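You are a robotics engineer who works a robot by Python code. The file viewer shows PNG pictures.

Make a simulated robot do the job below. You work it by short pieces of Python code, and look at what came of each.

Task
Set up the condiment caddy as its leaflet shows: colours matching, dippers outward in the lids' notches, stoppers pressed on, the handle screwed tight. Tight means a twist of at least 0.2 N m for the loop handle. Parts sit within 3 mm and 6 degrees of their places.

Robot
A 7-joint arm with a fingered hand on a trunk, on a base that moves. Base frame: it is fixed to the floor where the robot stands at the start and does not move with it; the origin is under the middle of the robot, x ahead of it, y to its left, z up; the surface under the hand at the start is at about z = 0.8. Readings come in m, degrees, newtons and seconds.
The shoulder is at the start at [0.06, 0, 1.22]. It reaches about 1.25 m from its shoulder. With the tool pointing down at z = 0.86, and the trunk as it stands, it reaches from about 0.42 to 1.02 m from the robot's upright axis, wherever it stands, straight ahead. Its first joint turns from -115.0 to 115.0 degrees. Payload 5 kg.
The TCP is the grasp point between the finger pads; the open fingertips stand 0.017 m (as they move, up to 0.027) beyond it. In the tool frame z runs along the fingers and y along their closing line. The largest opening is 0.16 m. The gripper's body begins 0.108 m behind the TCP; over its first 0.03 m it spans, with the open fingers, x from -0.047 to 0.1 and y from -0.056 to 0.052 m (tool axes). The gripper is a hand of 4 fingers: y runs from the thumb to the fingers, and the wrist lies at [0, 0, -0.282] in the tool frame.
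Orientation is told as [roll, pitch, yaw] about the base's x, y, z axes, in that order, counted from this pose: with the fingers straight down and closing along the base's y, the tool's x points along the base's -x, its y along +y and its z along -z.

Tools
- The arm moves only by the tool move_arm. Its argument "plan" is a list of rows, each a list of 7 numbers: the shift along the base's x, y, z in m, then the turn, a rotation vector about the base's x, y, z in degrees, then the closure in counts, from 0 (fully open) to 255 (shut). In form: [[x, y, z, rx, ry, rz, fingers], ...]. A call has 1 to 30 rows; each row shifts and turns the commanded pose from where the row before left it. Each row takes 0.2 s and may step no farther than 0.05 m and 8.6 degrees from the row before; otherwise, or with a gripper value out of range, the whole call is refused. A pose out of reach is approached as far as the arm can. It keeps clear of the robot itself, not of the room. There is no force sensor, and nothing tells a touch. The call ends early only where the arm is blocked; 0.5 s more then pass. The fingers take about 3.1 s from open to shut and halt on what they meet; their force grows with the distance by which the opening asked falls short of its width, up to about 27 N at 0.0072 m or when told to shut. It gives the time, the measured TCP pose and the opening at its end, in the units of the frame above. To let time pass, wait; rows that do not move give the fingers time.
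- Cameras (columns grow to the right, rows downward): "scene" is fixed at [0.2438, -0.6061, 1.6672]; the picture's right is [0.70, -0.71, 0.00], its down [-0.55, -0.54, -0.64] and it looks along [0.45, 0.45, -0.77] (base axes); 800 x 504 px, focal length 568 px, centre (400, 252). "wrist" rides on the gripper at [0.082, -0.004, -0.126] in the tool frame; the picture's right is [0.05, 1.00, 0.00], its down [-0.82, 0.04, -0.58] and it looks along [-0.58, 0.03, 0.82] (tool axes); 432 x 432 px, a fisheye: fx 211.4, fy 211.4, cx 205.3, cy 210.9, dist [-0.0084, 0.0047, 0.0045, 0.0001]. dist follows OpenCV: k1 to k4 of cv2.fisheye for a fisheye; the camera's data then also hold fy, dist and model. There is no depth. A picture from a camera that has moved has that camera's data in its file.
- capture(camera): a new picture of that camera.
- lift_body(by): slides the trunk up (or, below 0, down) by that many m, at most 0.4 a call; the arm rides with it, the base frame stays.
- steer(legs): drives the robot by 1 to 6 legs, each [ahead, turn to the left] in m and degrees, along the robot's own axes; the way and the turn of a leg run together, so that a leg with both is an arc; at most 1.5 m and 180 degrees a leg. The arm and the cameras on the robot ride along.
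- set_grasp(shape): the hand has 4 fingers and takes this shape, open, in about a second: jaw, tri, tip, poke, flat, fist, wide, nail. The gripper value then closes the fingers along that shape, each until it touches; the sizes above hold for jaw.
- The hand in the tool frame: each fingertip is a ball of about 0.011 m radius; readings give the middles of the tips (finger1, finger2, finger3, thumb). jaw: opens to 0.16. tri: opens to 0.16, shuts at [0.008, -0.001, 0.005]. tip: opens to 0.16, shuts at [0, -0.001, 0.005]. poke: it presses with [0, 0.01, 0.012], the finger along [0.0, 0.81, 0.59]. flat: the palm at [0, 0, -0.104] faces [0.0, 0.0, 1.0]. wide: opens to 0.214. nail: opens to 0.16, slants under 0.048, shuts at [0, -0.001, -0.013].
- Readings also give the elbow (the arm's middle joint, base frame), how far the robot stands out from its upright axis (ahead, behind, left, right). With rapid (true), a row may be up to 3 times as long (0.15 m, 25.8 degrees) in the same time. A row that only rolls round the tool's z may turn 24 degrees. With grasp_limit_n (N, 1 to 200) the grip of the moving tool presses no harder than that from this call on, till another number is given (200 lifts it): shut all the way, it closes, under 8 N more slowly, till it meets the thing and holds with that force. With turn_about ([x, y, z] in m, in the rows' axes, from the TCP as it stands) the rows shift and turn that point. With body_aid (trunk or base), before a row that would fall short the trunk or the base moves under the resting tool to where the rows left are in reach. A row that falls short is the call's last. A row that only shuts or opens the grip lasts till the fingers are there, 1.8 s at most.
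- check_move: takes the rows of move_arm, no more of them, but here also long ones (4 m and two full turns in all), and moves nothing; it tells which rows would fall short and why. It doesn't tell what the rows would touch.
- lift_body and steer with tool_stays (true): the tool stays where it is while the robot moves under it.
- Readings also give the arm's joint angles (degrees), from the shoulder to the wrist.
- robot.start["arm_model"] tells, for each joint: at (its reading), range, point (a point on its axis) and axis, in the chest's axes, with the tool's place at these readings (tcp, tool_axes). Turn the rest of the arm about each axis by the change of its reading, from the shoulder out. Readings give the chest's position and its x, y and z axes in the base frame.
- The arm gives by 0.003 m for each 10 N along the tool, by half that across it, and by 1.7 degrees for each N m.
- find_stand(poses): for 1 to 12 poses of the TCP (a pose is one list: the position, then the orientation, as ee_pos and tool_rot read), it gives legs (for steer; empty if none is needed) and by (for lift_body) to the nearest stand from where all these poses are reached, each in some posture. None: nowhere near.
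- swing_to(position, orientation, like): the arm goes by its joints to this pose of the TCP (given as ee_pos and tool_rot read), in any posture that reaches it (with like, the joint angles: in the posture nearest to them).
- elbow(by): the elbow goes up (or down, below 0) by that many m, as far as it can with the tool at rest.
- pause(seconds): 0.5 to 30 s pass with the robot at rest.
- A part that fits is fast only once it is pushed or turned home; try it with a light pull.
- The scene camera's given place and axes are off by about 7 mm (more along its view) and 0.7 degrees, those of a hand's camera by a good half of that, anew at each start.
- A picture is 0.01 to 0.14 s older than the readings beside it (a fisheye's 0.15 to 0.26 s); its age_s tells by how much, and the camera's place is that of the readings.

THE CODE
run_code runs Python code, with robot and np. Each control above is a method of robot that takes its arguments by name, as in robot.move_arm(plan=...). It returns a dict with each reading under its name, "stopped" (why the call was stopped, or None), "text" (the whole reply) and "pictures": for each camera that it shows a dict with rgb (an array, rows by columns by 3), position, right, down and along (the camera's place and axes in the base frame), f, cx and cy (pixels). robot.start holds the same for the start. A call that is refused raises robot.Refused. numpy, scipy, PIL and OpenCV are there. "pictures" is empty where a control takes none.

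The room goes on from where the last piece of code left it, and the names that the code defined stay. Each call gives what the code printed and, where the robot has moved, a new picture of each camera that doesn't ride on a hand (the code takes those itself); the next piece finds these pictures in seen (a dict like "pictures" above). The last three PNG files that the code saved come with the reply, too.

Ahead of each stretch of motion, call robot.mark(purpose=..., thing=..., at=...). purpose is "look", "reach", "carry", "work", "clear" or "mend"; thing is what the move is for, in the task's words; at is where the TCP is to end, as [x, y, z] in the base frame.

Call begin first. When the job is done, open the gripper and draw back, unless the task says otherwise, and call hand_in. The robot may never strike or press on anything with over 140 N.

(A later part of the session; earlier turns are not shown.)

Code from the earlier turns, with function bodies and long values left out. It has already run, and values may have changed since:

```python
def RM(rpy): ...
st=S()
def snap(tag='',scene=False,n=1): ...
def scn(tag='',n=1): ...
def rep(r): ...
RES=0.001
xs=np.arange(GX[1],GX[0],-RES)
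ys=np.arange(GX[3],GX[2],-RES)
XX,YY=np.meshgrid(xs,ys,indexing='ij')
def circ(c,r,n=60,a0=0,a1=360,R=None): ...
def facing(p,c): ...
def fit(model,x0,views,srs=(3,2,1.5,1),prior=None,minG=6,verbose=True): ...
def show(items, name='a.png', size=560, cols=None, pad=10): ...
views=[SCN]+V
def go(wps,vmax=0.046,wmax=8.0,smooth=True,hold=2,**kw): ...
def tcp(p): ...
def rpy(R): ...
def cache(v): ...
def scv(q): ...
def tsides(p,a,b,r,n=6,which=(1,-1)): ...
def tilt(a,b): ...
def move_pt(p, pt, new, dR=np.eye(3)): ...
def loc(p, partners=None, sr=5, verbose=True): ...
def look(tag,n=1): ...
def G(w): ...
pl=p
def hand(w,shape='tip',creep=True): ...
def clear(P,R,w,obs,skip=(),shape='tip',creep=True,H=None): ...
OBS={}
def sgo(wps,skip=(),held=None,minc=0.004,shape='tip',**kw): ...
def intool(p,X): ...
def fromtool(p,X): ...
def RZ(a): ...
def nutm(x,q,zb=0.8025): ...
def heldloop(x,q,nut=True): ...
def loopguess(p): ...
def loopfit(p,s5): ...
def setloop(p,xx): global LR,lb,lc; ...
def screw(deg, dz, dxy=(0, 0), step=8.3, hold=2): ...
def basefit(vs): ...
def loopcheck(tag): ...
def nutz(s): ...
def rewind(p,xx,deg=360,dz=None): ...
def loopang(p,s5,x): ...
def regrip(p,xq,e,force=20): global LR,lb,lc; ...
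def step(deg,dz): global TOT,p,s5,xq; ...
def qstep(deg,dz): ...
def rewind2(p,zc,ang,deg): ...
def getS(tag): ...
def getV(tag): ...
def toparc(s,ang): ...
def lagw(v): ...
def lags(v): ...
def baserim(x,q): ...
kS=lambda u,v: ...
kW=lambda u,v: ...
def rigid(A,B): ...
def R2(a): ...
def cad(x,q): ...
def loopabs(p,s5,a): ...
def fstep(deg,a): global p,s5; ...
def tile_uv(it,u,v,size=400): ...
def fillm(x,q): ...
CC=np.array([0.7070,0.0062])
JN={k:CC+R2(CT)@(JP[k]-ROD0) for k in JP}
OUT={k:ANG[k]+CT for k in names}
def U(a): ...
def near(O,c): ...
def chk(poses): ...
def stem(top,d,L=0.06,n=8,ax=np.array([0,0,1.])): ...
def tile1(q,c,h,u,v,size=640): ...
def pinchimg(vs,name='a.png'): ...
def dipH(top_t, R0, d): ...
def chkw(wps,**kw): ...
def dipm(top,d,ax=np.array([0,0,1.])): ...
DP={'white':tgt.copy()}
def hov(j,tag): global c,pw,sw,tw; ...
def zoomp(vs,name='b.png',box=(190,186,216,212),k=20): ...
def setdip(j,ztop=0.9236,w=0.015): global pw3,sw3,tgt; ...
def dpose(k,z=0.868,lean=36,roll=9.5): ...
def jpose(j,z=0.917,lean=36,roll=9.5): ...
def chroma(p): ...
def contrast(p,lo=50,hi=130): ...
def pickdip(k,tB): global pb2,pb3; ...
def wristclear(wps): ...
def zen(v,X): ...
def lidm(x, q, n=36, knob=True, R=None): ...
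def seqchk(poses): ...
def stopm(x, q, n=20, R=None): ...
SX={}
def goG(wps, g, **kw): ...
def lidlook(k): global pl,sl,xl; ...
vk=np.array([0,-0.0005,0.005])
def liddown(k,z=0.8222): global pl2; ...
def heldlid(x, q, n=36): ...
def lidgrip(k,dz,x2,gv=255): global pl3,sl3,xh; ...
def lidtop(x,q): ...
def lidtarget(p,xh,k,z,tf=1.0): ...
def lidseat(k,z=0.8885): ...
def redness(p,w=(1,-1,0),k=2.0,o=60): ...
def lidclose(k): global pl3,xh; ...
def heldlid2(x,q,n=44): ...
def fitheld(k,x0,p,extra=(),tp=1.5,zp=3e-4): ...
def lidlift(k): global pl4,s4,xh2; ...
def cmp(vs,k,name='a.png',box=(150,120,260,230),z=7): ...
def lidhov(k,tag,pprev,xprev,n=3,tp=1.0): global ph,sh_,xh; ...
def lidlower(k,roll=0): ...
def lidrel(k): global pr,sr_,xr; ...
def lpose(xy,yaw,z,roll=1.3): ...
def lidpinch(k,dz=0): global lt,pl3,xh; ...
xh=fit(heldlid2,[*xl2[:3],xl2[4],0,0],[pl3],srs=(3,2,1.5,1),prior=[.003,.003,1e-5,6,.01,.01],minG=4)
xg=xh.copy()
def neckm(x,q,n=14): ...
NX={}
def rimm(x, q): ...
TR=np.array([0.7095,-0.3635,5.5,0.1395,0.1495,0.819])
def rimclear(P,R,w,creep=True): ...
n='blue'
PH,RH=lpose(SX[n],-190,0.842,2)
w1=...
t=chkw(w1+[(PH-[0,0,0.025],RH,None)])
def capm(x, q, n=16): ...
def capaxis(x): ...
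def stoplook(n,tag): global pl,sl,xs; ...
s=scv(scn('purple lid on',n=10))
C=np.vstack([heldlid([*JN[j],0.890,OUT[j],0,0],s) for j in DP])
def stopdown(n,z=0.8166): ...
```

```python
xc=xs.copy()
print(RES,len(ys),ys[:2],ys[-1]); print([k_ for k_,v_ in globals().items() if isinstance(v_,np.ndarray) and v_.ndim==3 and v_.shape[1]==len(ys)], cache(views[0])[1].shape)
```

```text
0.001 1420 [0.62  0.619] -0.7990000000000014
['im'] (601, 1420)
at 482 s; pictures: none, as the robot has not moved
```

```python
xs=XX[:,0].copy(); print(xs[:2],xs.shape,np.allclose(YY[0],ys))
def stoplook(n,tag,x0=None):
    global pl,sl,xc
    pl,sl=look(tag,3)
    xc=fit(capm,[*SX[n][:2],0.8178,0,0],[pl],srs=(2,1.5,1),prior=[.003,.003,1e-5,.01,.01],minG=3); print('shift',((xc[:2]-SX[n][:2])*1e3).round(1),'pinch-cap',((fromtool(pl,vk)[:2]-xc[:2])*1e3).round(1),fromtool(pl,vk)[2],'in tool',intool(pl,xc[:3]))
    show([(pl,np.vstack([capm(xc,pl),capaxis(xc)]),xc[:3],46),(pl,capm(xc,pl)[:1],xc[:3],46)],'a.png',640)
def stopdown(n,z=0.8166):
    P,R=move_pt(pl,fromtool(pl,vk),[xc[0],xc[1],z]); print(P-st.p)
    robot.mark(purpose='reach',thing=n+' stopper',at=[float(x) for x in P])
    go([(P+[0,0,0.010],R,None,0.012),(P,R,None,0.007)]); stoplook(n,n+' stopper down'); print([fromtool(pl,t)[2].round(4) for t in st.last['fingertips']])
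stoplook('blue','blue stopper down'); print([fromtool(pl,t)[2].round(4) for t in st.last['fingertips']])
```

```text
[1.06  1.059] (601,) True
loc n 285 med 0.05 vs reading mm [ 0.9 -1.1 -0.2] [-0.07 -0.05  0.13] tcp [ 0.7565 -0.3234  0.8227] vs cmd [ 1.8 -2.8 -0.8] [ 0.44 -0.08 -0.14]
fit [ 0.7561 -0.3232  0.8178  0.     -0.0002] n ['47/48'] med 0.16
shift [-0.5 -0.1] pinch-cap [0.5 0.2] 0.8176393017717469 in tool [-0.0004 -0.0003  0.0048]
[np.float64(0.8413), np.float64(0.8165), np.float64(0.84), np.float64(0.8172)]
at 482 s; pictures: a.png
```

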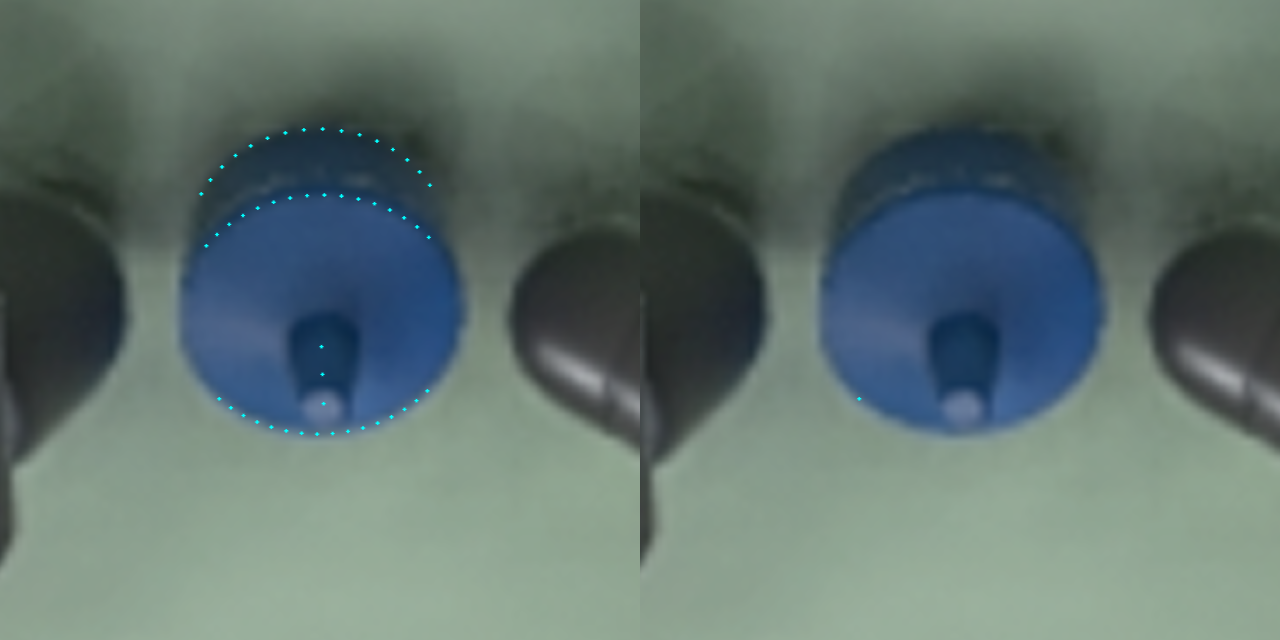

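```python
def capm2(x,q,n=16,h=None):
    R=tilt(x[3],x[4]); c=np.array(x[:3]); L=[capm(x,q,n)]
    if q.get('model'): L.append(circ(c+R[:,2]*(SPH if h is None else h),0.0019,10,R=R))
    return np.vstack(L)
o=fit(lambda x,q: capm2([x[0],x[1],0.8178,0,0],q,h=x[2]),[*xc[:2],0.016],[pl],srs=(2,1.5,1),minG=3); SPH=o[2]
def stopgrip(n,dz=-0.0008,lim=18):
    global pg2,xg
    r=robot.move_arm(plan=[[0,0,dz,0,0,0,G(0.036)],[0,0,0,0,0,0,255]],grasp_limit_n=lim); st.p=st.p+[0,0,dz]; st.g=255; rep(r); print(r['fingertips'])
    pg2=loc(snap(n+' stopper gripped',n=3))
    xg=fit(capm2,[*xc[:3],0,0],[pg2],srs=(3,2,1.5,1),prior=[.003,.003,1e-4,5,5],minG=3); print('in tool',intool(pg2,xg[:3]),[fromtool(pg2,t)[2].round(4) for t in st.last['fingertips']])
    show([(pg2,capm2(xg,pg2),xg[:3],46),(contrast(pg2,10,170),capm(xg,pg2)[:1],xg[:3],46)],'a.png',640)
stopgrip('blue')
```

```text
fit [ 0.756  -0.3231  0.0155] n ['57/58'] med 0.18
t 483.1 ee [0.7554, -0.3221, 0.8235] [1.6, 0.0, 169.8] w 0.0307 err mm [ 0.8 -1.6  0.8] stopped None
[[0.0305, 0.1077, -0.0018], [-0.0008, 0.0206, 0.0039], [-0.0302, 0.1069, -0.001], [-0.0004, -0.0261, 0.0037]]
loc n 301 med 0.06 vs reading mm [-0.1 -0.7 -1.2] [0.01 0.04 0.05] tcp [ 0.7559 -0.3236  0.8212] vs cmd [ 1.2 -3.1 -1.5] [ 0.4  -0.06 -0.16]
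fit [ 0.7562 -0.3224  0.8178 -0.0659  0.1675] n ['56/58'] med 0.13
in tool [ 0.0001 -0.0014  0.0033] [np.float64(0.826), np.float64(0.8179), np.float64(0.8252), np.float64(0.8168)]
at 483 s; pictures: scene, a.png
```

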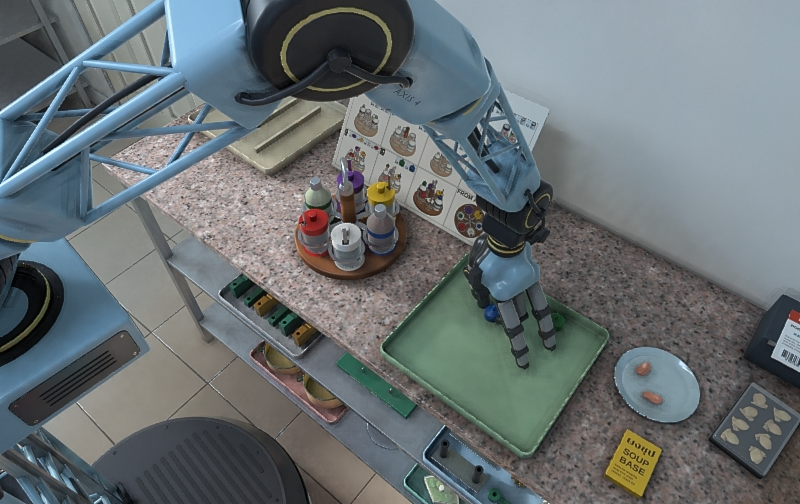

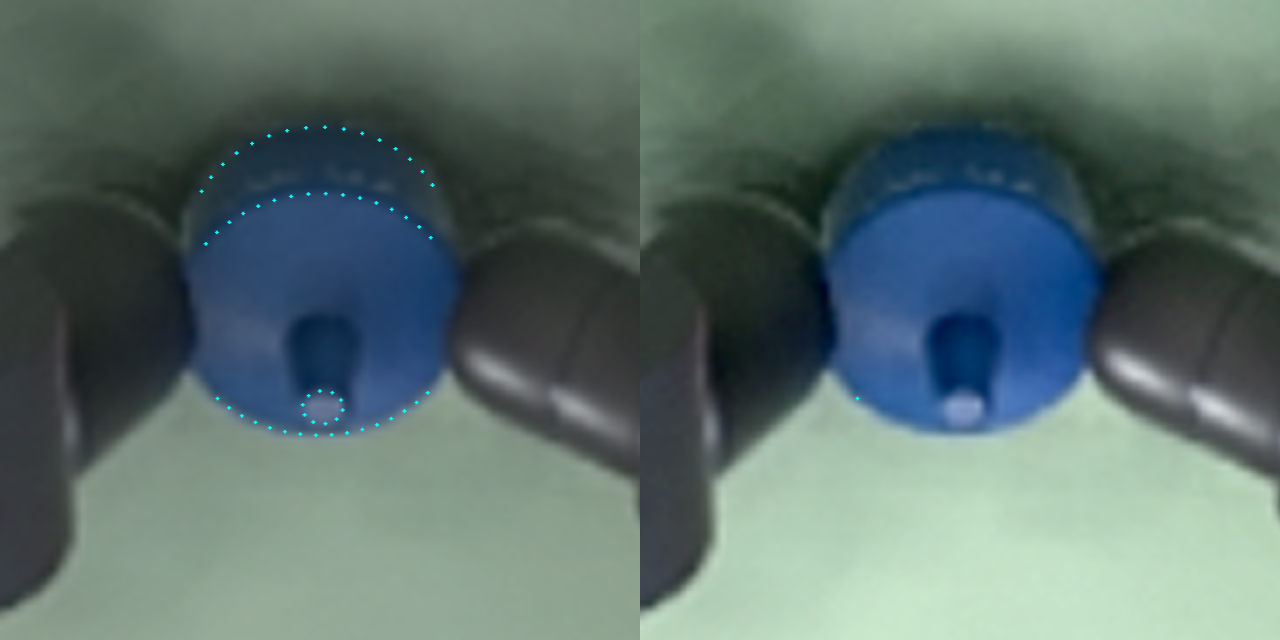

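```python
n='blue'; OBS.pop('stop blue',None)
HC=np.array([[*(np.array([0,-0.001,0.0155])+[*(0.011*U(a)),0]),0.004] for a in range(0,360,30)])
def captarget(p,x,n,z,yaw=None,tf=1.0):
    dR=tilt(-x[3]*tf,-x[4]*tf)
    if yaw is not None: dR=RZ((yaw-rpy(st.R)[2]+180)%360-180)@dR
    return move_pt(p,x[:3],[*JN[n],z],dR)
def caphov(n,tag,pprev,xprev,zp=3e-4,tp=4):
    global ph,sh_,xh
    lt=intool(pprev,xprev[:3]); ph,sh_=look(tag,4); sh_=scv(scn(tag,n=8))
    dR=tcp(ph)[1]@tcp(pprev)[1].T; nz=(dR@tilt(xprev[3],xprev[4]))[:,2]
    x0=[*fromtool(ph,lt),np.degrees(-nz[1]),np.degrees(nz[0])]
    xh=fit(capm2,x0,[ph],srs=(3,2,1.5,1),prior=[.002,.002,zp,tp,tp],minG=3); b=xh[:3]-0.0158*tilt(xh[3],xh[4])[:,2]
    print('in tool',intool(ph,xh[:3]),'was',lt,'| shoulder off',((xh[:2]-JN[n])*1e3).round(1),'bottom off',((b[:2]-JN[n])*1e3).round(1),'bottom z',b[2].round(4))
    cc=np.array([*JN[n],0.5*(xh[2]+0.912)])
    show([(ph,np.vstack([capm2(xh,ph),neckm(NX[n],ph)]),cc,46),(sh_,np.vstack([capm(xh,sh_),capaxis(xh),neckm(NX[n],sh_)]),cc,18),(ph,capm(xh,ph)[:1],cc,46),(sh_,capm(xh,ph)[:1],cc,18)],'a.png',700)
P,R=captarget(pg2,xg,n,0.9425,yaw=-105,tf=0); print(P,rpy(R))
wps=[(st.p+[0,0,0.008],None,None,0.005),(st.p+[0,0,0.035],None,None,0.016),(np.array([0.742,-0.22,0.925]),RM([2,0,-155]),None,0.035),(P+[0.002,-0.045,0.014],RM([2,0,-110]),None,0.035),(P,R,None,0.02)]
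t=chkw(wps+[(P-[0,0,0.025],R,None)]); assert 'every' in t
robot.mark(purpose='carry',thing='blue stopper',at=[float(x) for x in P-[0,0,0.018]])
sgo(wps,held=HC,minc=0.004); print(st.last['fingertips'])
caphov(n,'blue stopper over neck',pg2,xg)
```

```text
[ 0.7257 -0.0616  0.9474] [   2.    0. -105.]
23 every row is in reach
min clearance (np.float64(0.0065), 'held-bluebot', array([ 0.726, -0.062,  0.947]))
t 487.7 ee [0.7271, -0.063, 0.9459] [1.7, 0.0, -105.1] w 0.0307 err mm [ 1.4 -1.4 -1.5] stopped None
[[0.0307, 0.0937, 0.0039], [-0.0004, 0.0219, 0.0044], [-0.0304, 0.0991, 0.0027], [-0.0004, -0.0261, 0.0037]]
loc n 218 med 0.06 vs reading mm [ 0.6 -0.9  0.7] [ 0.06 -0.16 -0.05] tcp [ 0.7291 -0.0636  0.9465] vs cmd [ 3.4 -2.  -0.9] [ 0.14  0.1  -0.16]
fit [ 0.7279 -0.0624  0.9436  0.3898  0.307 ] n ['53/58'] med 0.11
in tool [ 0.0008 -0.0015  0.0028] was [ 0.0001 -0.0014  0.0033] | shoulder off [2.2 1.9] bottom off [2.1 2. ] bottom z 0.9278
at 488 s; pictures: scene, a.png
```

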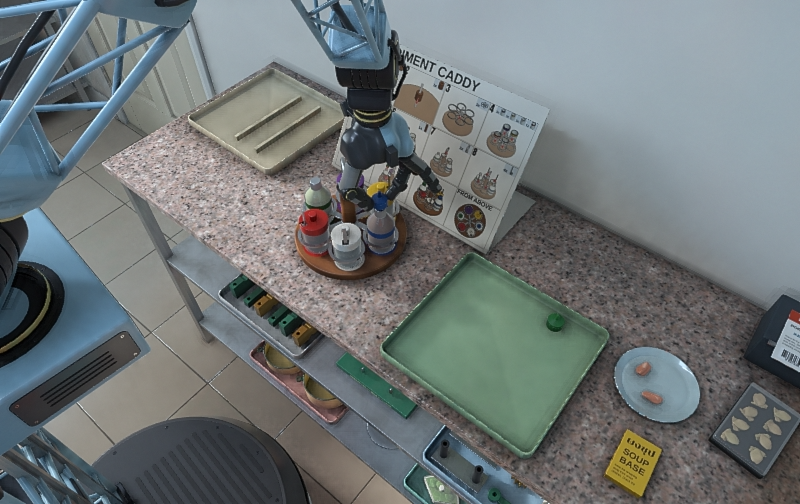

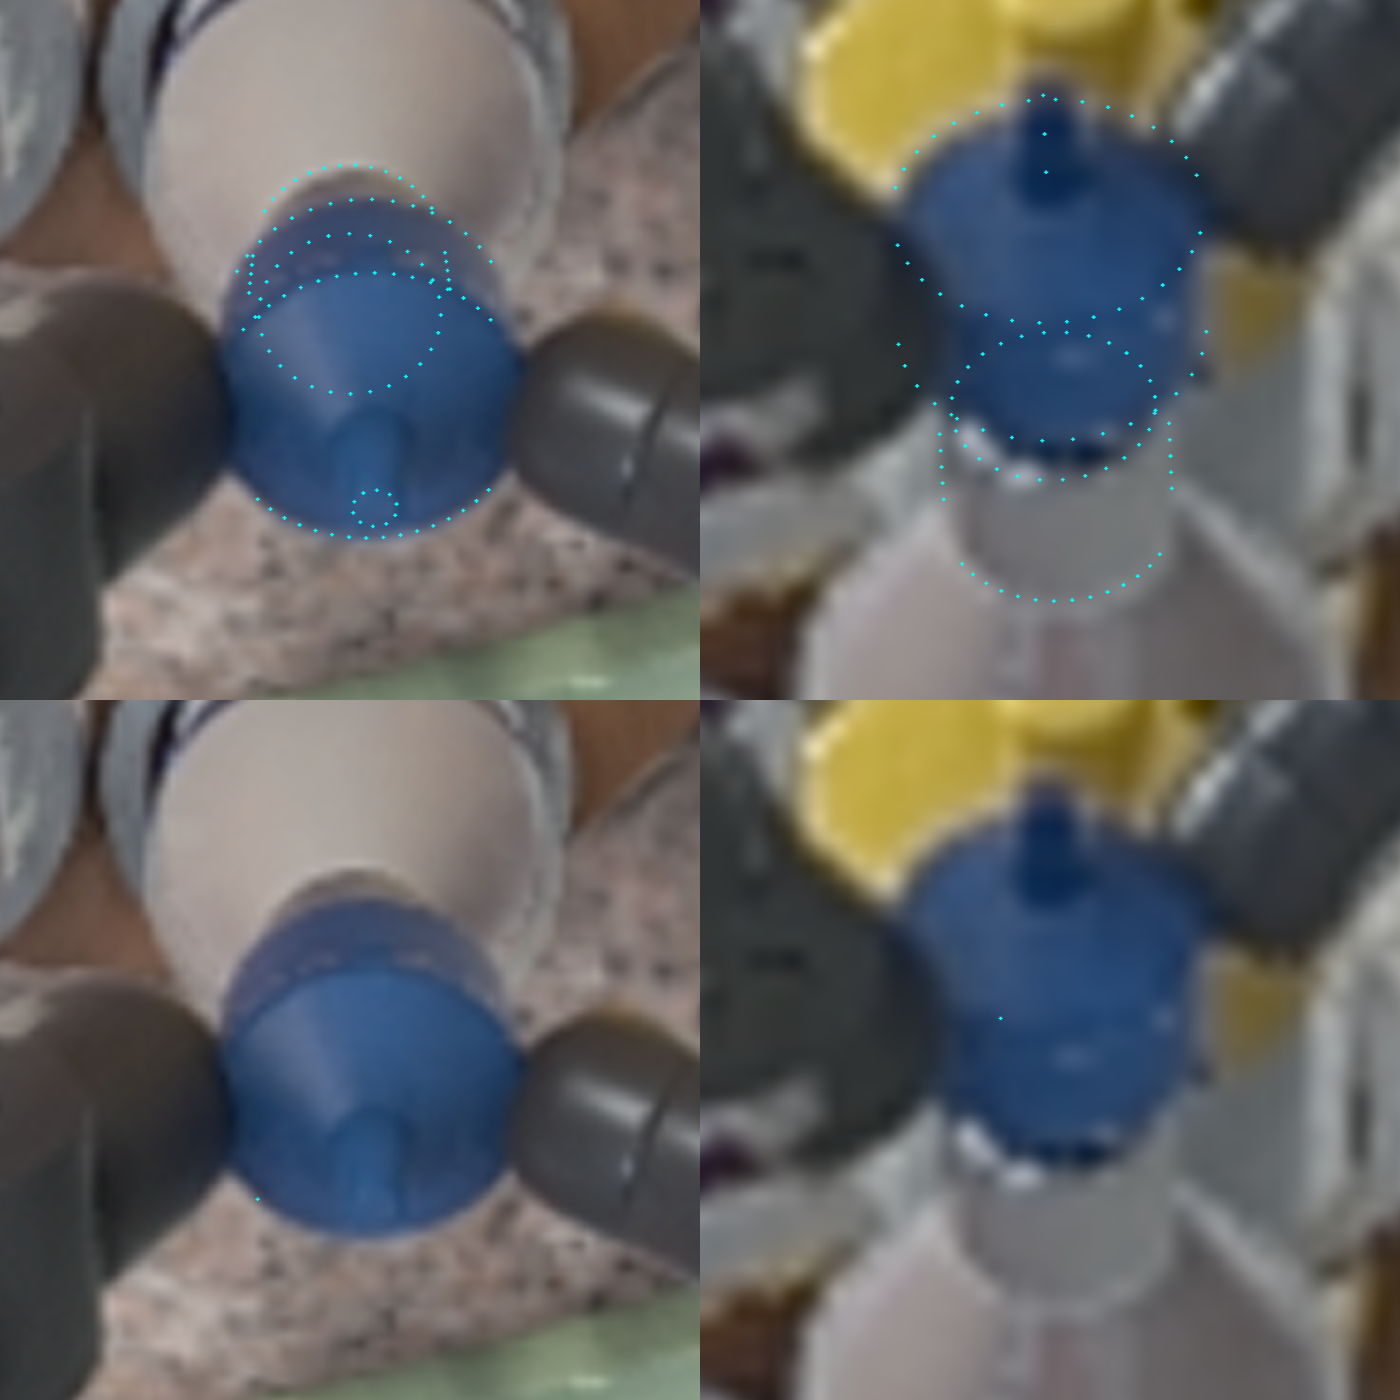

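```python
def bodym(x,q,n=18):
    f=facing(q,x[:2]); return np.vstack([circ([x[0],x[1],x[2]],0.0265,n,f-70,f+70),circ([x[0],x[1],x[3]],0.0265,n,f-70,f+70)])
def basem(x,q): f=facing(q,x[:2]); return circ([x[0],x[1],0.9049],0.0109,16,f-45,f+45)
nb=fit(basem,JN[n],[ph],srs=(2,1.5,1),prior=[.002,.002],minG=2); print('neck base in this view',((nb-JN[n])*1e3).round(1))
xj=fit(capm2,xh,[ph,redness(sh_,(-1,0,1),k=1.5,o=110)],srs=(2,1.5,1),prior=[.002,.002,.002,4,4],minG=3); print(intool(ph,xj[:3]),((xj[:2]-JN[n])*1e3).round(1))
cc=np.array([*JN[n],0.915])
def sil(q): return np.vstack([tsides(q,[*JN[n],0.84],[*JN[n],0.875],0.0265,8),circ([*JN[n],0.8755],0.0265,30),basem(JN[n],q)])
show([(ph,sil(ph),np.array([*JN[n],0.89]),48),(redness(sh_,(-1,0,1),k=1.5,o=110),capm(xj,sh_),cc+[0,0,0.015],16)],'a.png',750)
```

```text
fit [ 0.7263 -0.0652] n ['15/16'] med 0.15
neck base in this view [ 0.6 -0.9]
fit [ 0.7279 -0.0626  0.9434  0.4807  0.2031] n ['53/58', '41/48'] med 0.21
[ 0.0007 -0.0015  0.003 ] [2.2 1.7]
at 488 s; pictures: a.png
```

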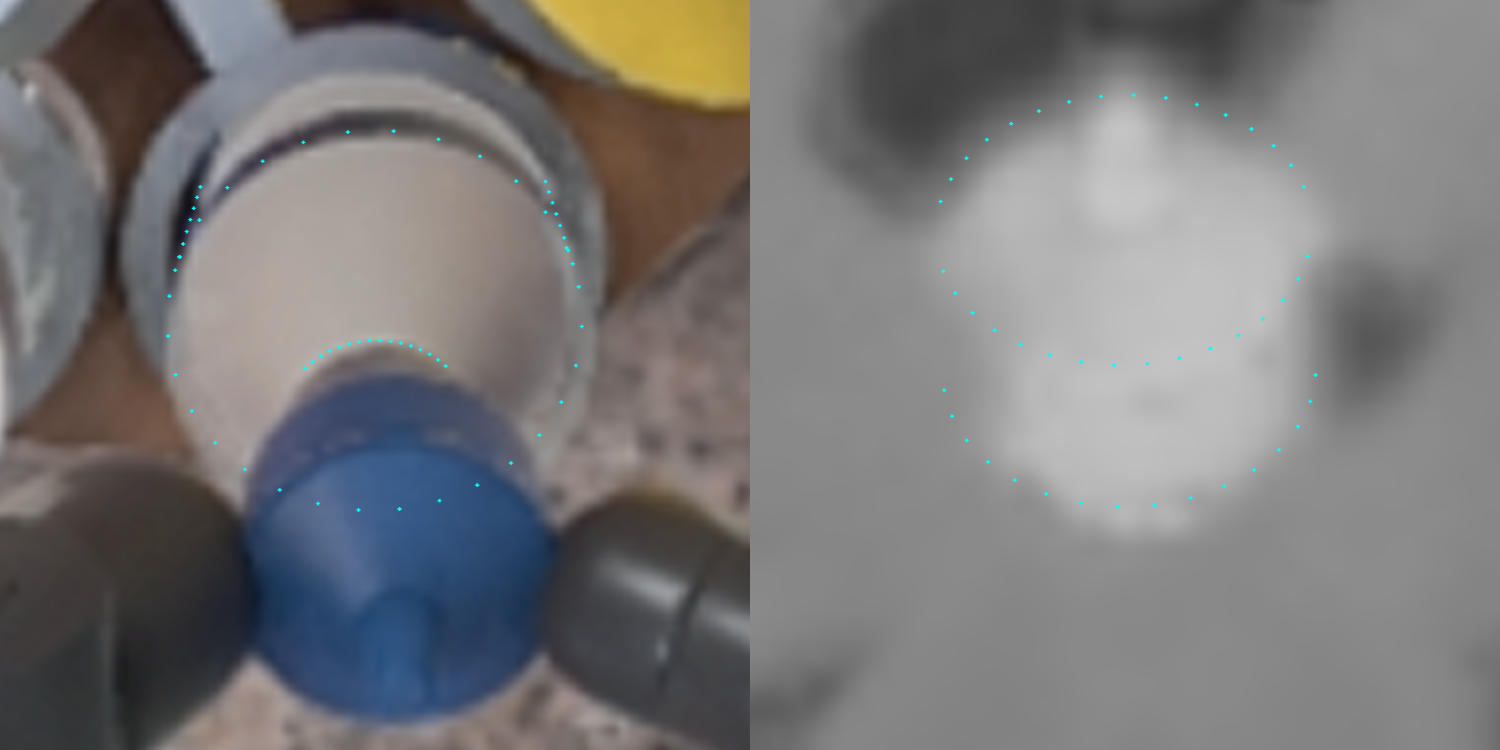

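```python
xh=xj.copy()
d=np.array([-0.0018,-0.0022,-0.0052])
rows=[[*(d*0.6),0,0,0,255],[*(d*0.4),0,0,0,255],[0,0,0,0,0,0,255],[0,0,0,0,0,0,255],[0,0,0,0,0,0,255]]
r=robot.move_arm(plan=[[float(a) for a in q] for q in rows]); st.p=st.p+d; rep(r)
caphov(n,'blue stopper near',ph,xh,zp=1e-4)
nb=fit(basem,JN[n],[ph],srs=(2,1.5,1),prior=[.002,.002],minG=2); print('neck base in this view',((nb-JN[n])*1e3).round(1))
```

```text
t 488.8 ee [0.7246, -0.0656, 0.9433] [1.7, 0.1, -105.1] w 0.0295 err mm [ 0.7 -1.8  1.1] stopped None
loc n 221 med 0.06 vs reading mm [ 0.8 -1.2 -1. ] [ 0.09 -0.14 -0.06] tcp [ 0.7263 -0.067   0.9412] vs cmd [ 2.3 -3.2 -1. ] [ 0.19  0.07 -0.17]
fit [ 0.7252 -0.066   0.9381  0.7634  0.7561] n ['54/58'] med 0.12
in tool [ 0.0007 -0.0014  0.003 ] was [ 0.0007 -0.0015  0.003 ] | shoulder off [-0.6 -1.7] bottom off [-0.8 -1.5] bottom z 0.9223
fit [ 0.7262 -0.0653] n ['16/16'] med 0.11
neck base in this view [ 0.4 -1. ]
at 489 s; pictures: scene, a.png
```

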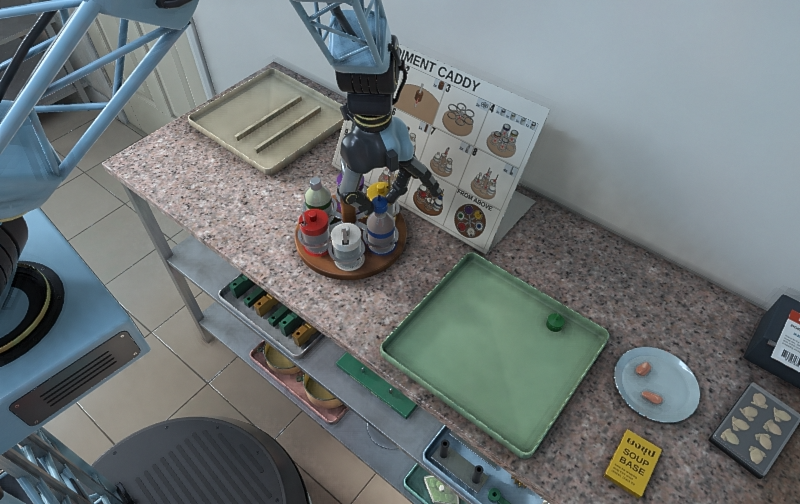

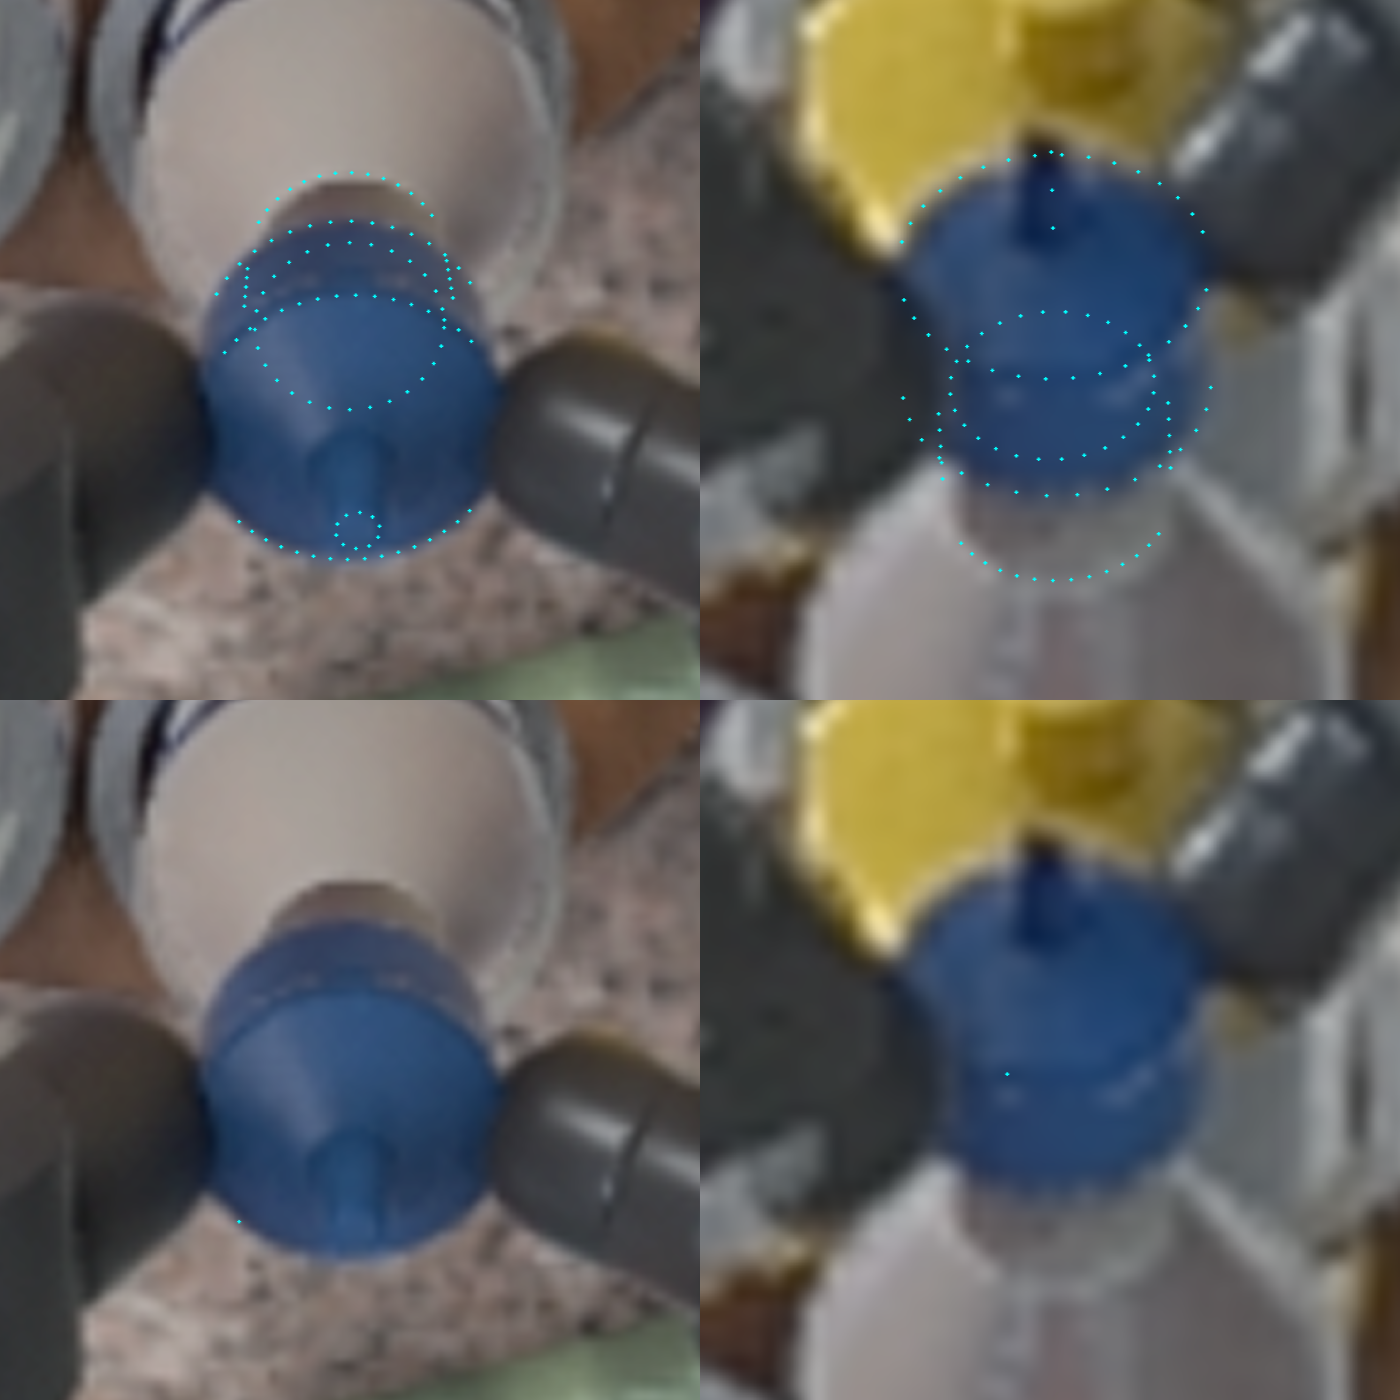

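```python
JN['blue']=np.array([0.7263,-0.0650]); NX['blue'][:2]=JN['blue']
PL=[]
def push(n,dxy,dzs,tag,zp=3e-3):
    rows=[[dxy[0],dxy[1],dzs[0],0,0,0,st.g]]+[[0,0,z,0,0,0,st.g] for z in dzs[1:]]+[[0,0,0,0,0,0,st.g]]*2
    r=robot.move_arm(plan=[[float(a) for a in q] for q in rows]); st.p=st.p+[dxy[0],dxy[1],sum(dzs)]; rep(r); print(r['fingertips'][1::2])
    caphov(n,tag,ph,xh,zp=zp)
    xj=fit(capm2,xh,[ph,redness(sh_,(-1,0,1) if n=='blue' else (-0.8,1,-0.2),k=1.5,o=110)],srs=(2,1.5,1),prior=[.002,.002,.002,4,4],minG=3,verbose=False)
    PL.append((n,tag,round(st.p[2],4),r['ee_pos'][2],round(tcp(ph)[0][2],4),round(xh[2],4),round(xj[2],4),round(intool(ph,xj[:3])[2],4))); print([tuple(a if isinstance(a,str) else float(a) for a in q) for q in PL][-6:])
push('blue',[0.001,0.0007],[-0.0003,-0.001,-0.002,-0.002,-0.002],'blue on neck')
```

```text
t 490.3 ee [0.7269, -0.0634, 0.9339] [1.8, -0.1, -105.3] w 0.0296 err mm [ 2.  -0.3 -1. ] stopped None
[[-0.0003, 0.0208, 0.0039], [-0.0004, -0.0261, 0.0037]]
loc n 194 med 0.07 vs reading mm [-0.8 -1.4  0.5] [ 0.15 -0.07 -0.02] tcp [ 0.7262 -0.0649  0.9345] vs cmd [ 1.3 -1.8 -0.3] [ 0.12  0.11 -0.21]
fit [ 0.7256 -0.0639  0.9309 -0.1075  2.6727] n ['54/58'] med 0.16
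in tool [ 0.0008 -0.001   0.0036] was [ 0.0007 -0.0014  0.003 ] | shoulder off [-0.7  1.1] bottom off [-1.4  1. ] bottom z 0.9151
[('blue', 'blue on neck', 0.9349, 0.9339, 0.9345, 0.9309, 0.9305, 0.0041)]
at 490 s; pictures: scene, a.png
```

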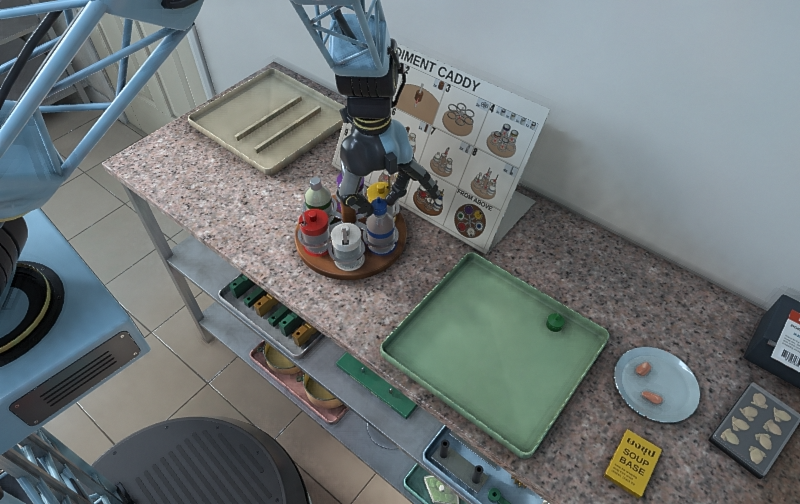

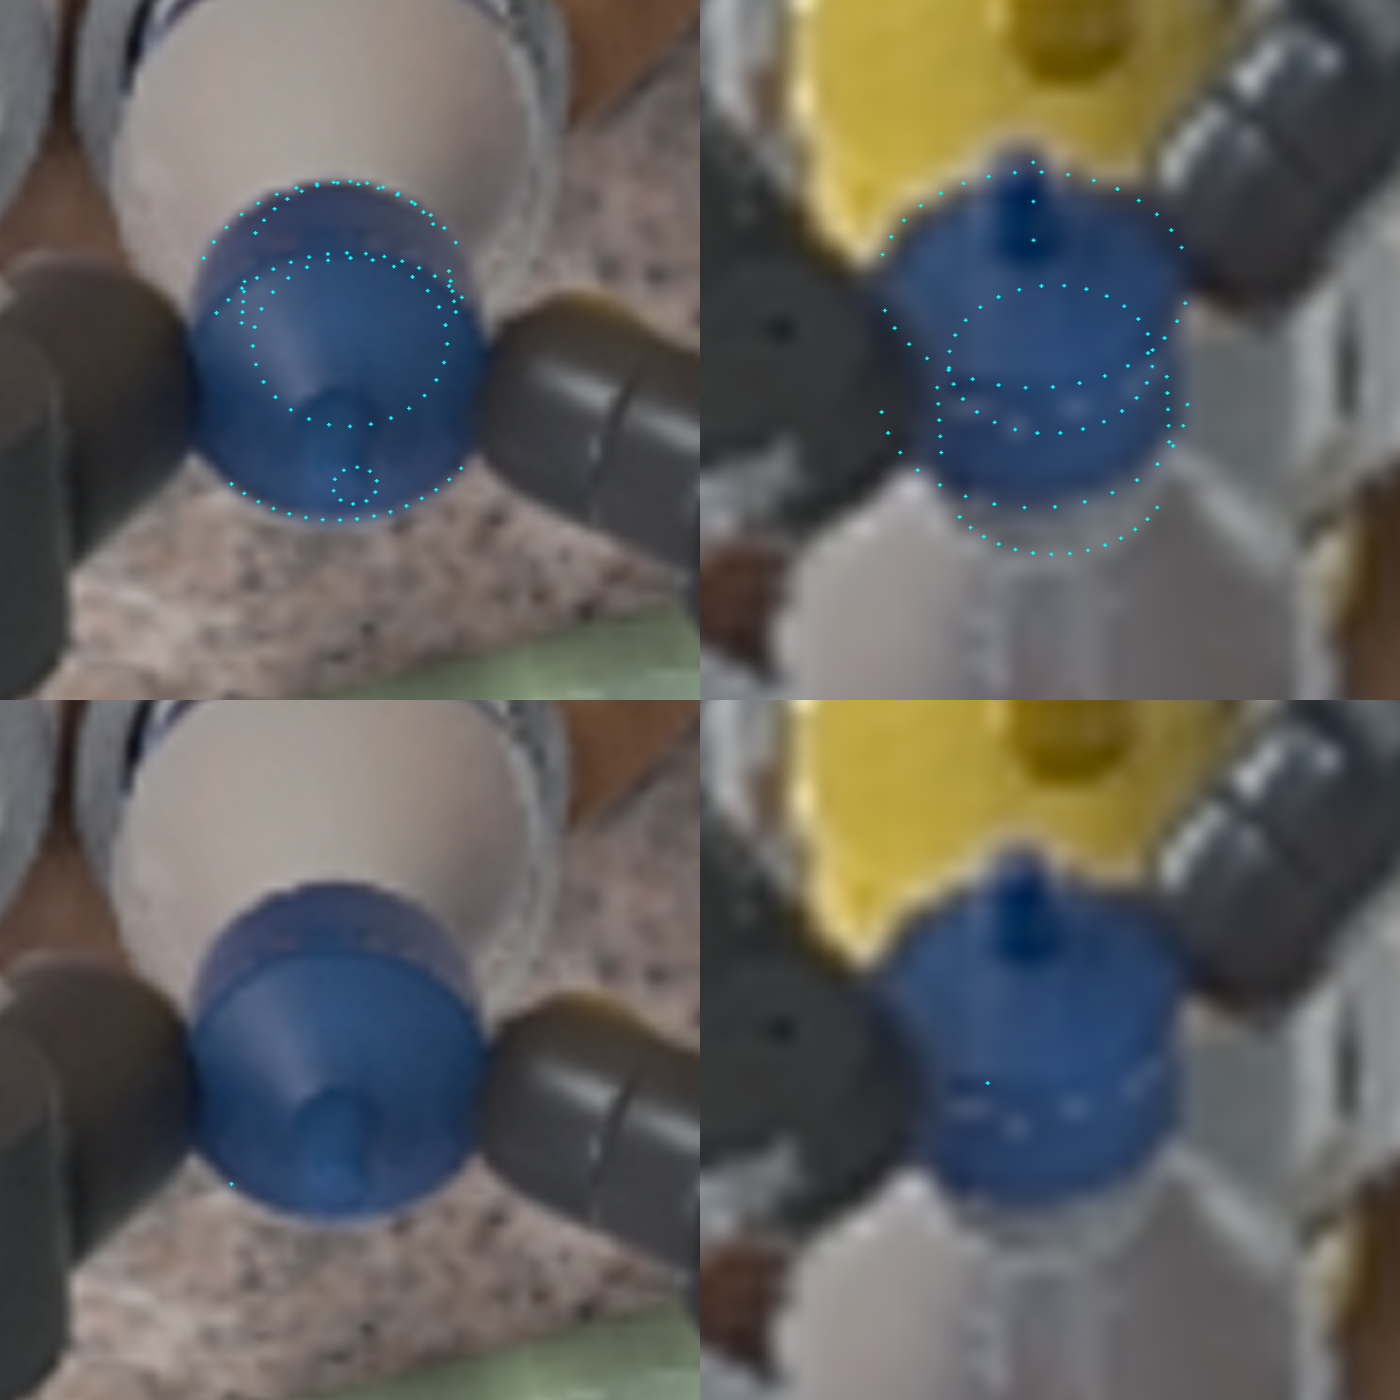

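```python
robot.mark(purpose='work',thing='blue stopper pressed on',at=[float(x) for x in st.p-[0,0,0.012]])
xh[3]=xh[4]=0
push('blue',[0.0004,-0.0007],[-0.001,-0.0015,-0.0015],'blue push 1')
```

```text
t 491.4 ee [0.7256, -0.0648, 0.9313] [1.8, -0.1, -105.0] w 0.0291 err mm [ 0.3 -1.   0.4] stopped None
[[-0.0003, 0.0208, 0.0039], [-0.0004, -0.0261, 0.0037]]
loc n 164 med 0.07 vs reading mm [-0.1 -0.6 -0.5] [ 0.14 -0.09 -0.17] tcp [ 0.7269 -0.0654  0.9302] vs cmd [ 1.6 -1.6 -0.6] [ 0.09  0.13 -0.18]
fit [ 0.7263 -0.0644  0.9268  0.6066  2.5603] n ['53/58'] med 0.14
in tool [ 0.0008 -0.001   0.0034] was [ 0.0008 -0.001   0.0036] | shoulder off [-0.   0.6] bottom off [-0.7  0.8] bottom z 0.911
[('blue', 'blue on neck', 0.9349, 0.9339, 0.9345, 0.9309, 0.9305, 0.0041), ('blue', 'blue push 1', 0.9309, 0.9313, 0.9302, 0.9268, 0.9264, 0.0038)]
at 491 s; pictures: scene, a.png
```

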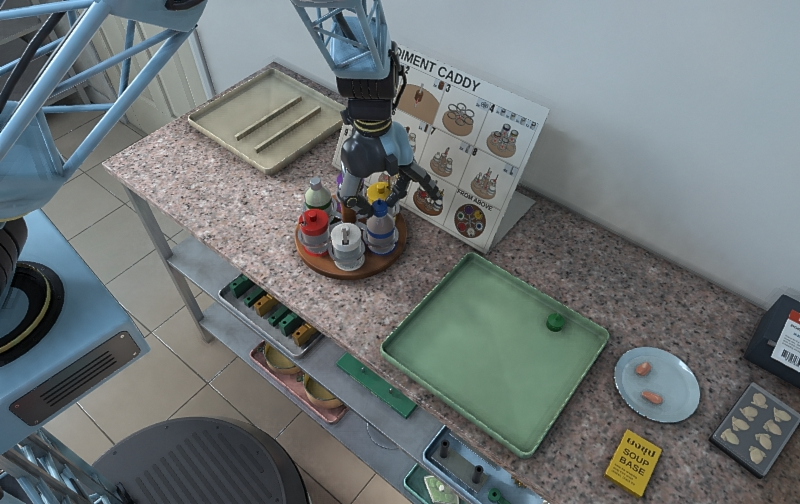

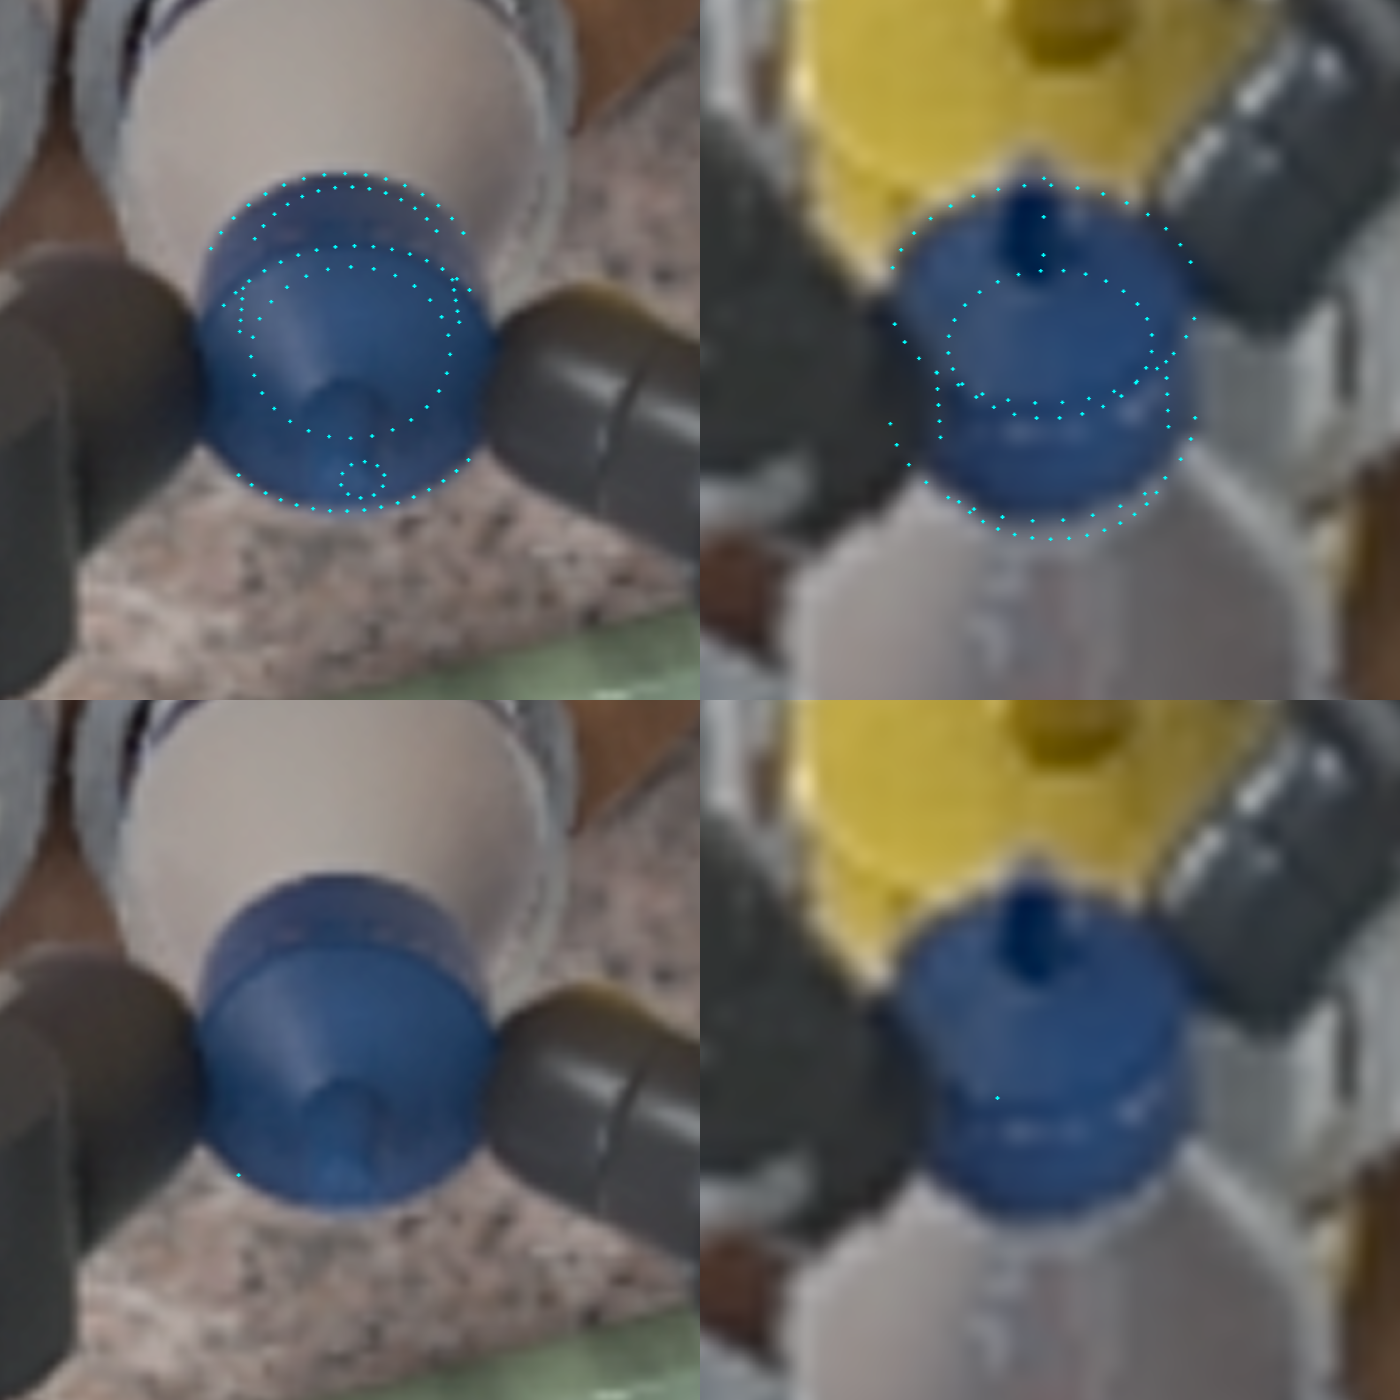

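```python
xh[3]=xh[4]=0
push('blue',[0,0],[-0.001,-0.0015,-0.0015],'blue push 2')
```

```text
t 492.5 ee [0.7265, -0.0642, 0.9277] [1.8, -0.1, -105.0] w 0.0291 err mm [ 1.2 -0.4  0.8] stopped None
[[-0.0003, 0.0208, 0.0039], [-0.0004, -0.0261, 0.0037]]
loc n 154 med 0.07 vs reading mm [ 0.6 -1.5  0.1] [ 0.06 -0.06 -0.15] tcp [ 0.7277 -0.0656  0.9274] vs cmd [ 2.3 -1.7  0.5] [ 0.06  0.17 -0.16]
fit [ 0.7262 -0.0645  0.9243  0.443  -0.2973] n ['53/58'] med 0.18
in tool [ 0.0007 -0.0018  0.003 ] was [ 0.0008 -0.001   0.0034] | shoulder off [-0.1  0.5] bottom off [-0.   0.6] bottom z 0.9085
[('blue', 'blue on neck', 0.9349, 0.9339, 0.9345, 0.9309, 0.9305, 0.0041), ('blue', 'blue push 1', 0.9309, 0.9313, 0.9302, 0.9268, 0.9264, 0.0038), ('blue', 'blue push 2', 0.9269, 0.9277, 0.9274, 0.9243, 0.9244, 0.0029)]
at 493 s; pictures: scene, a.png
```

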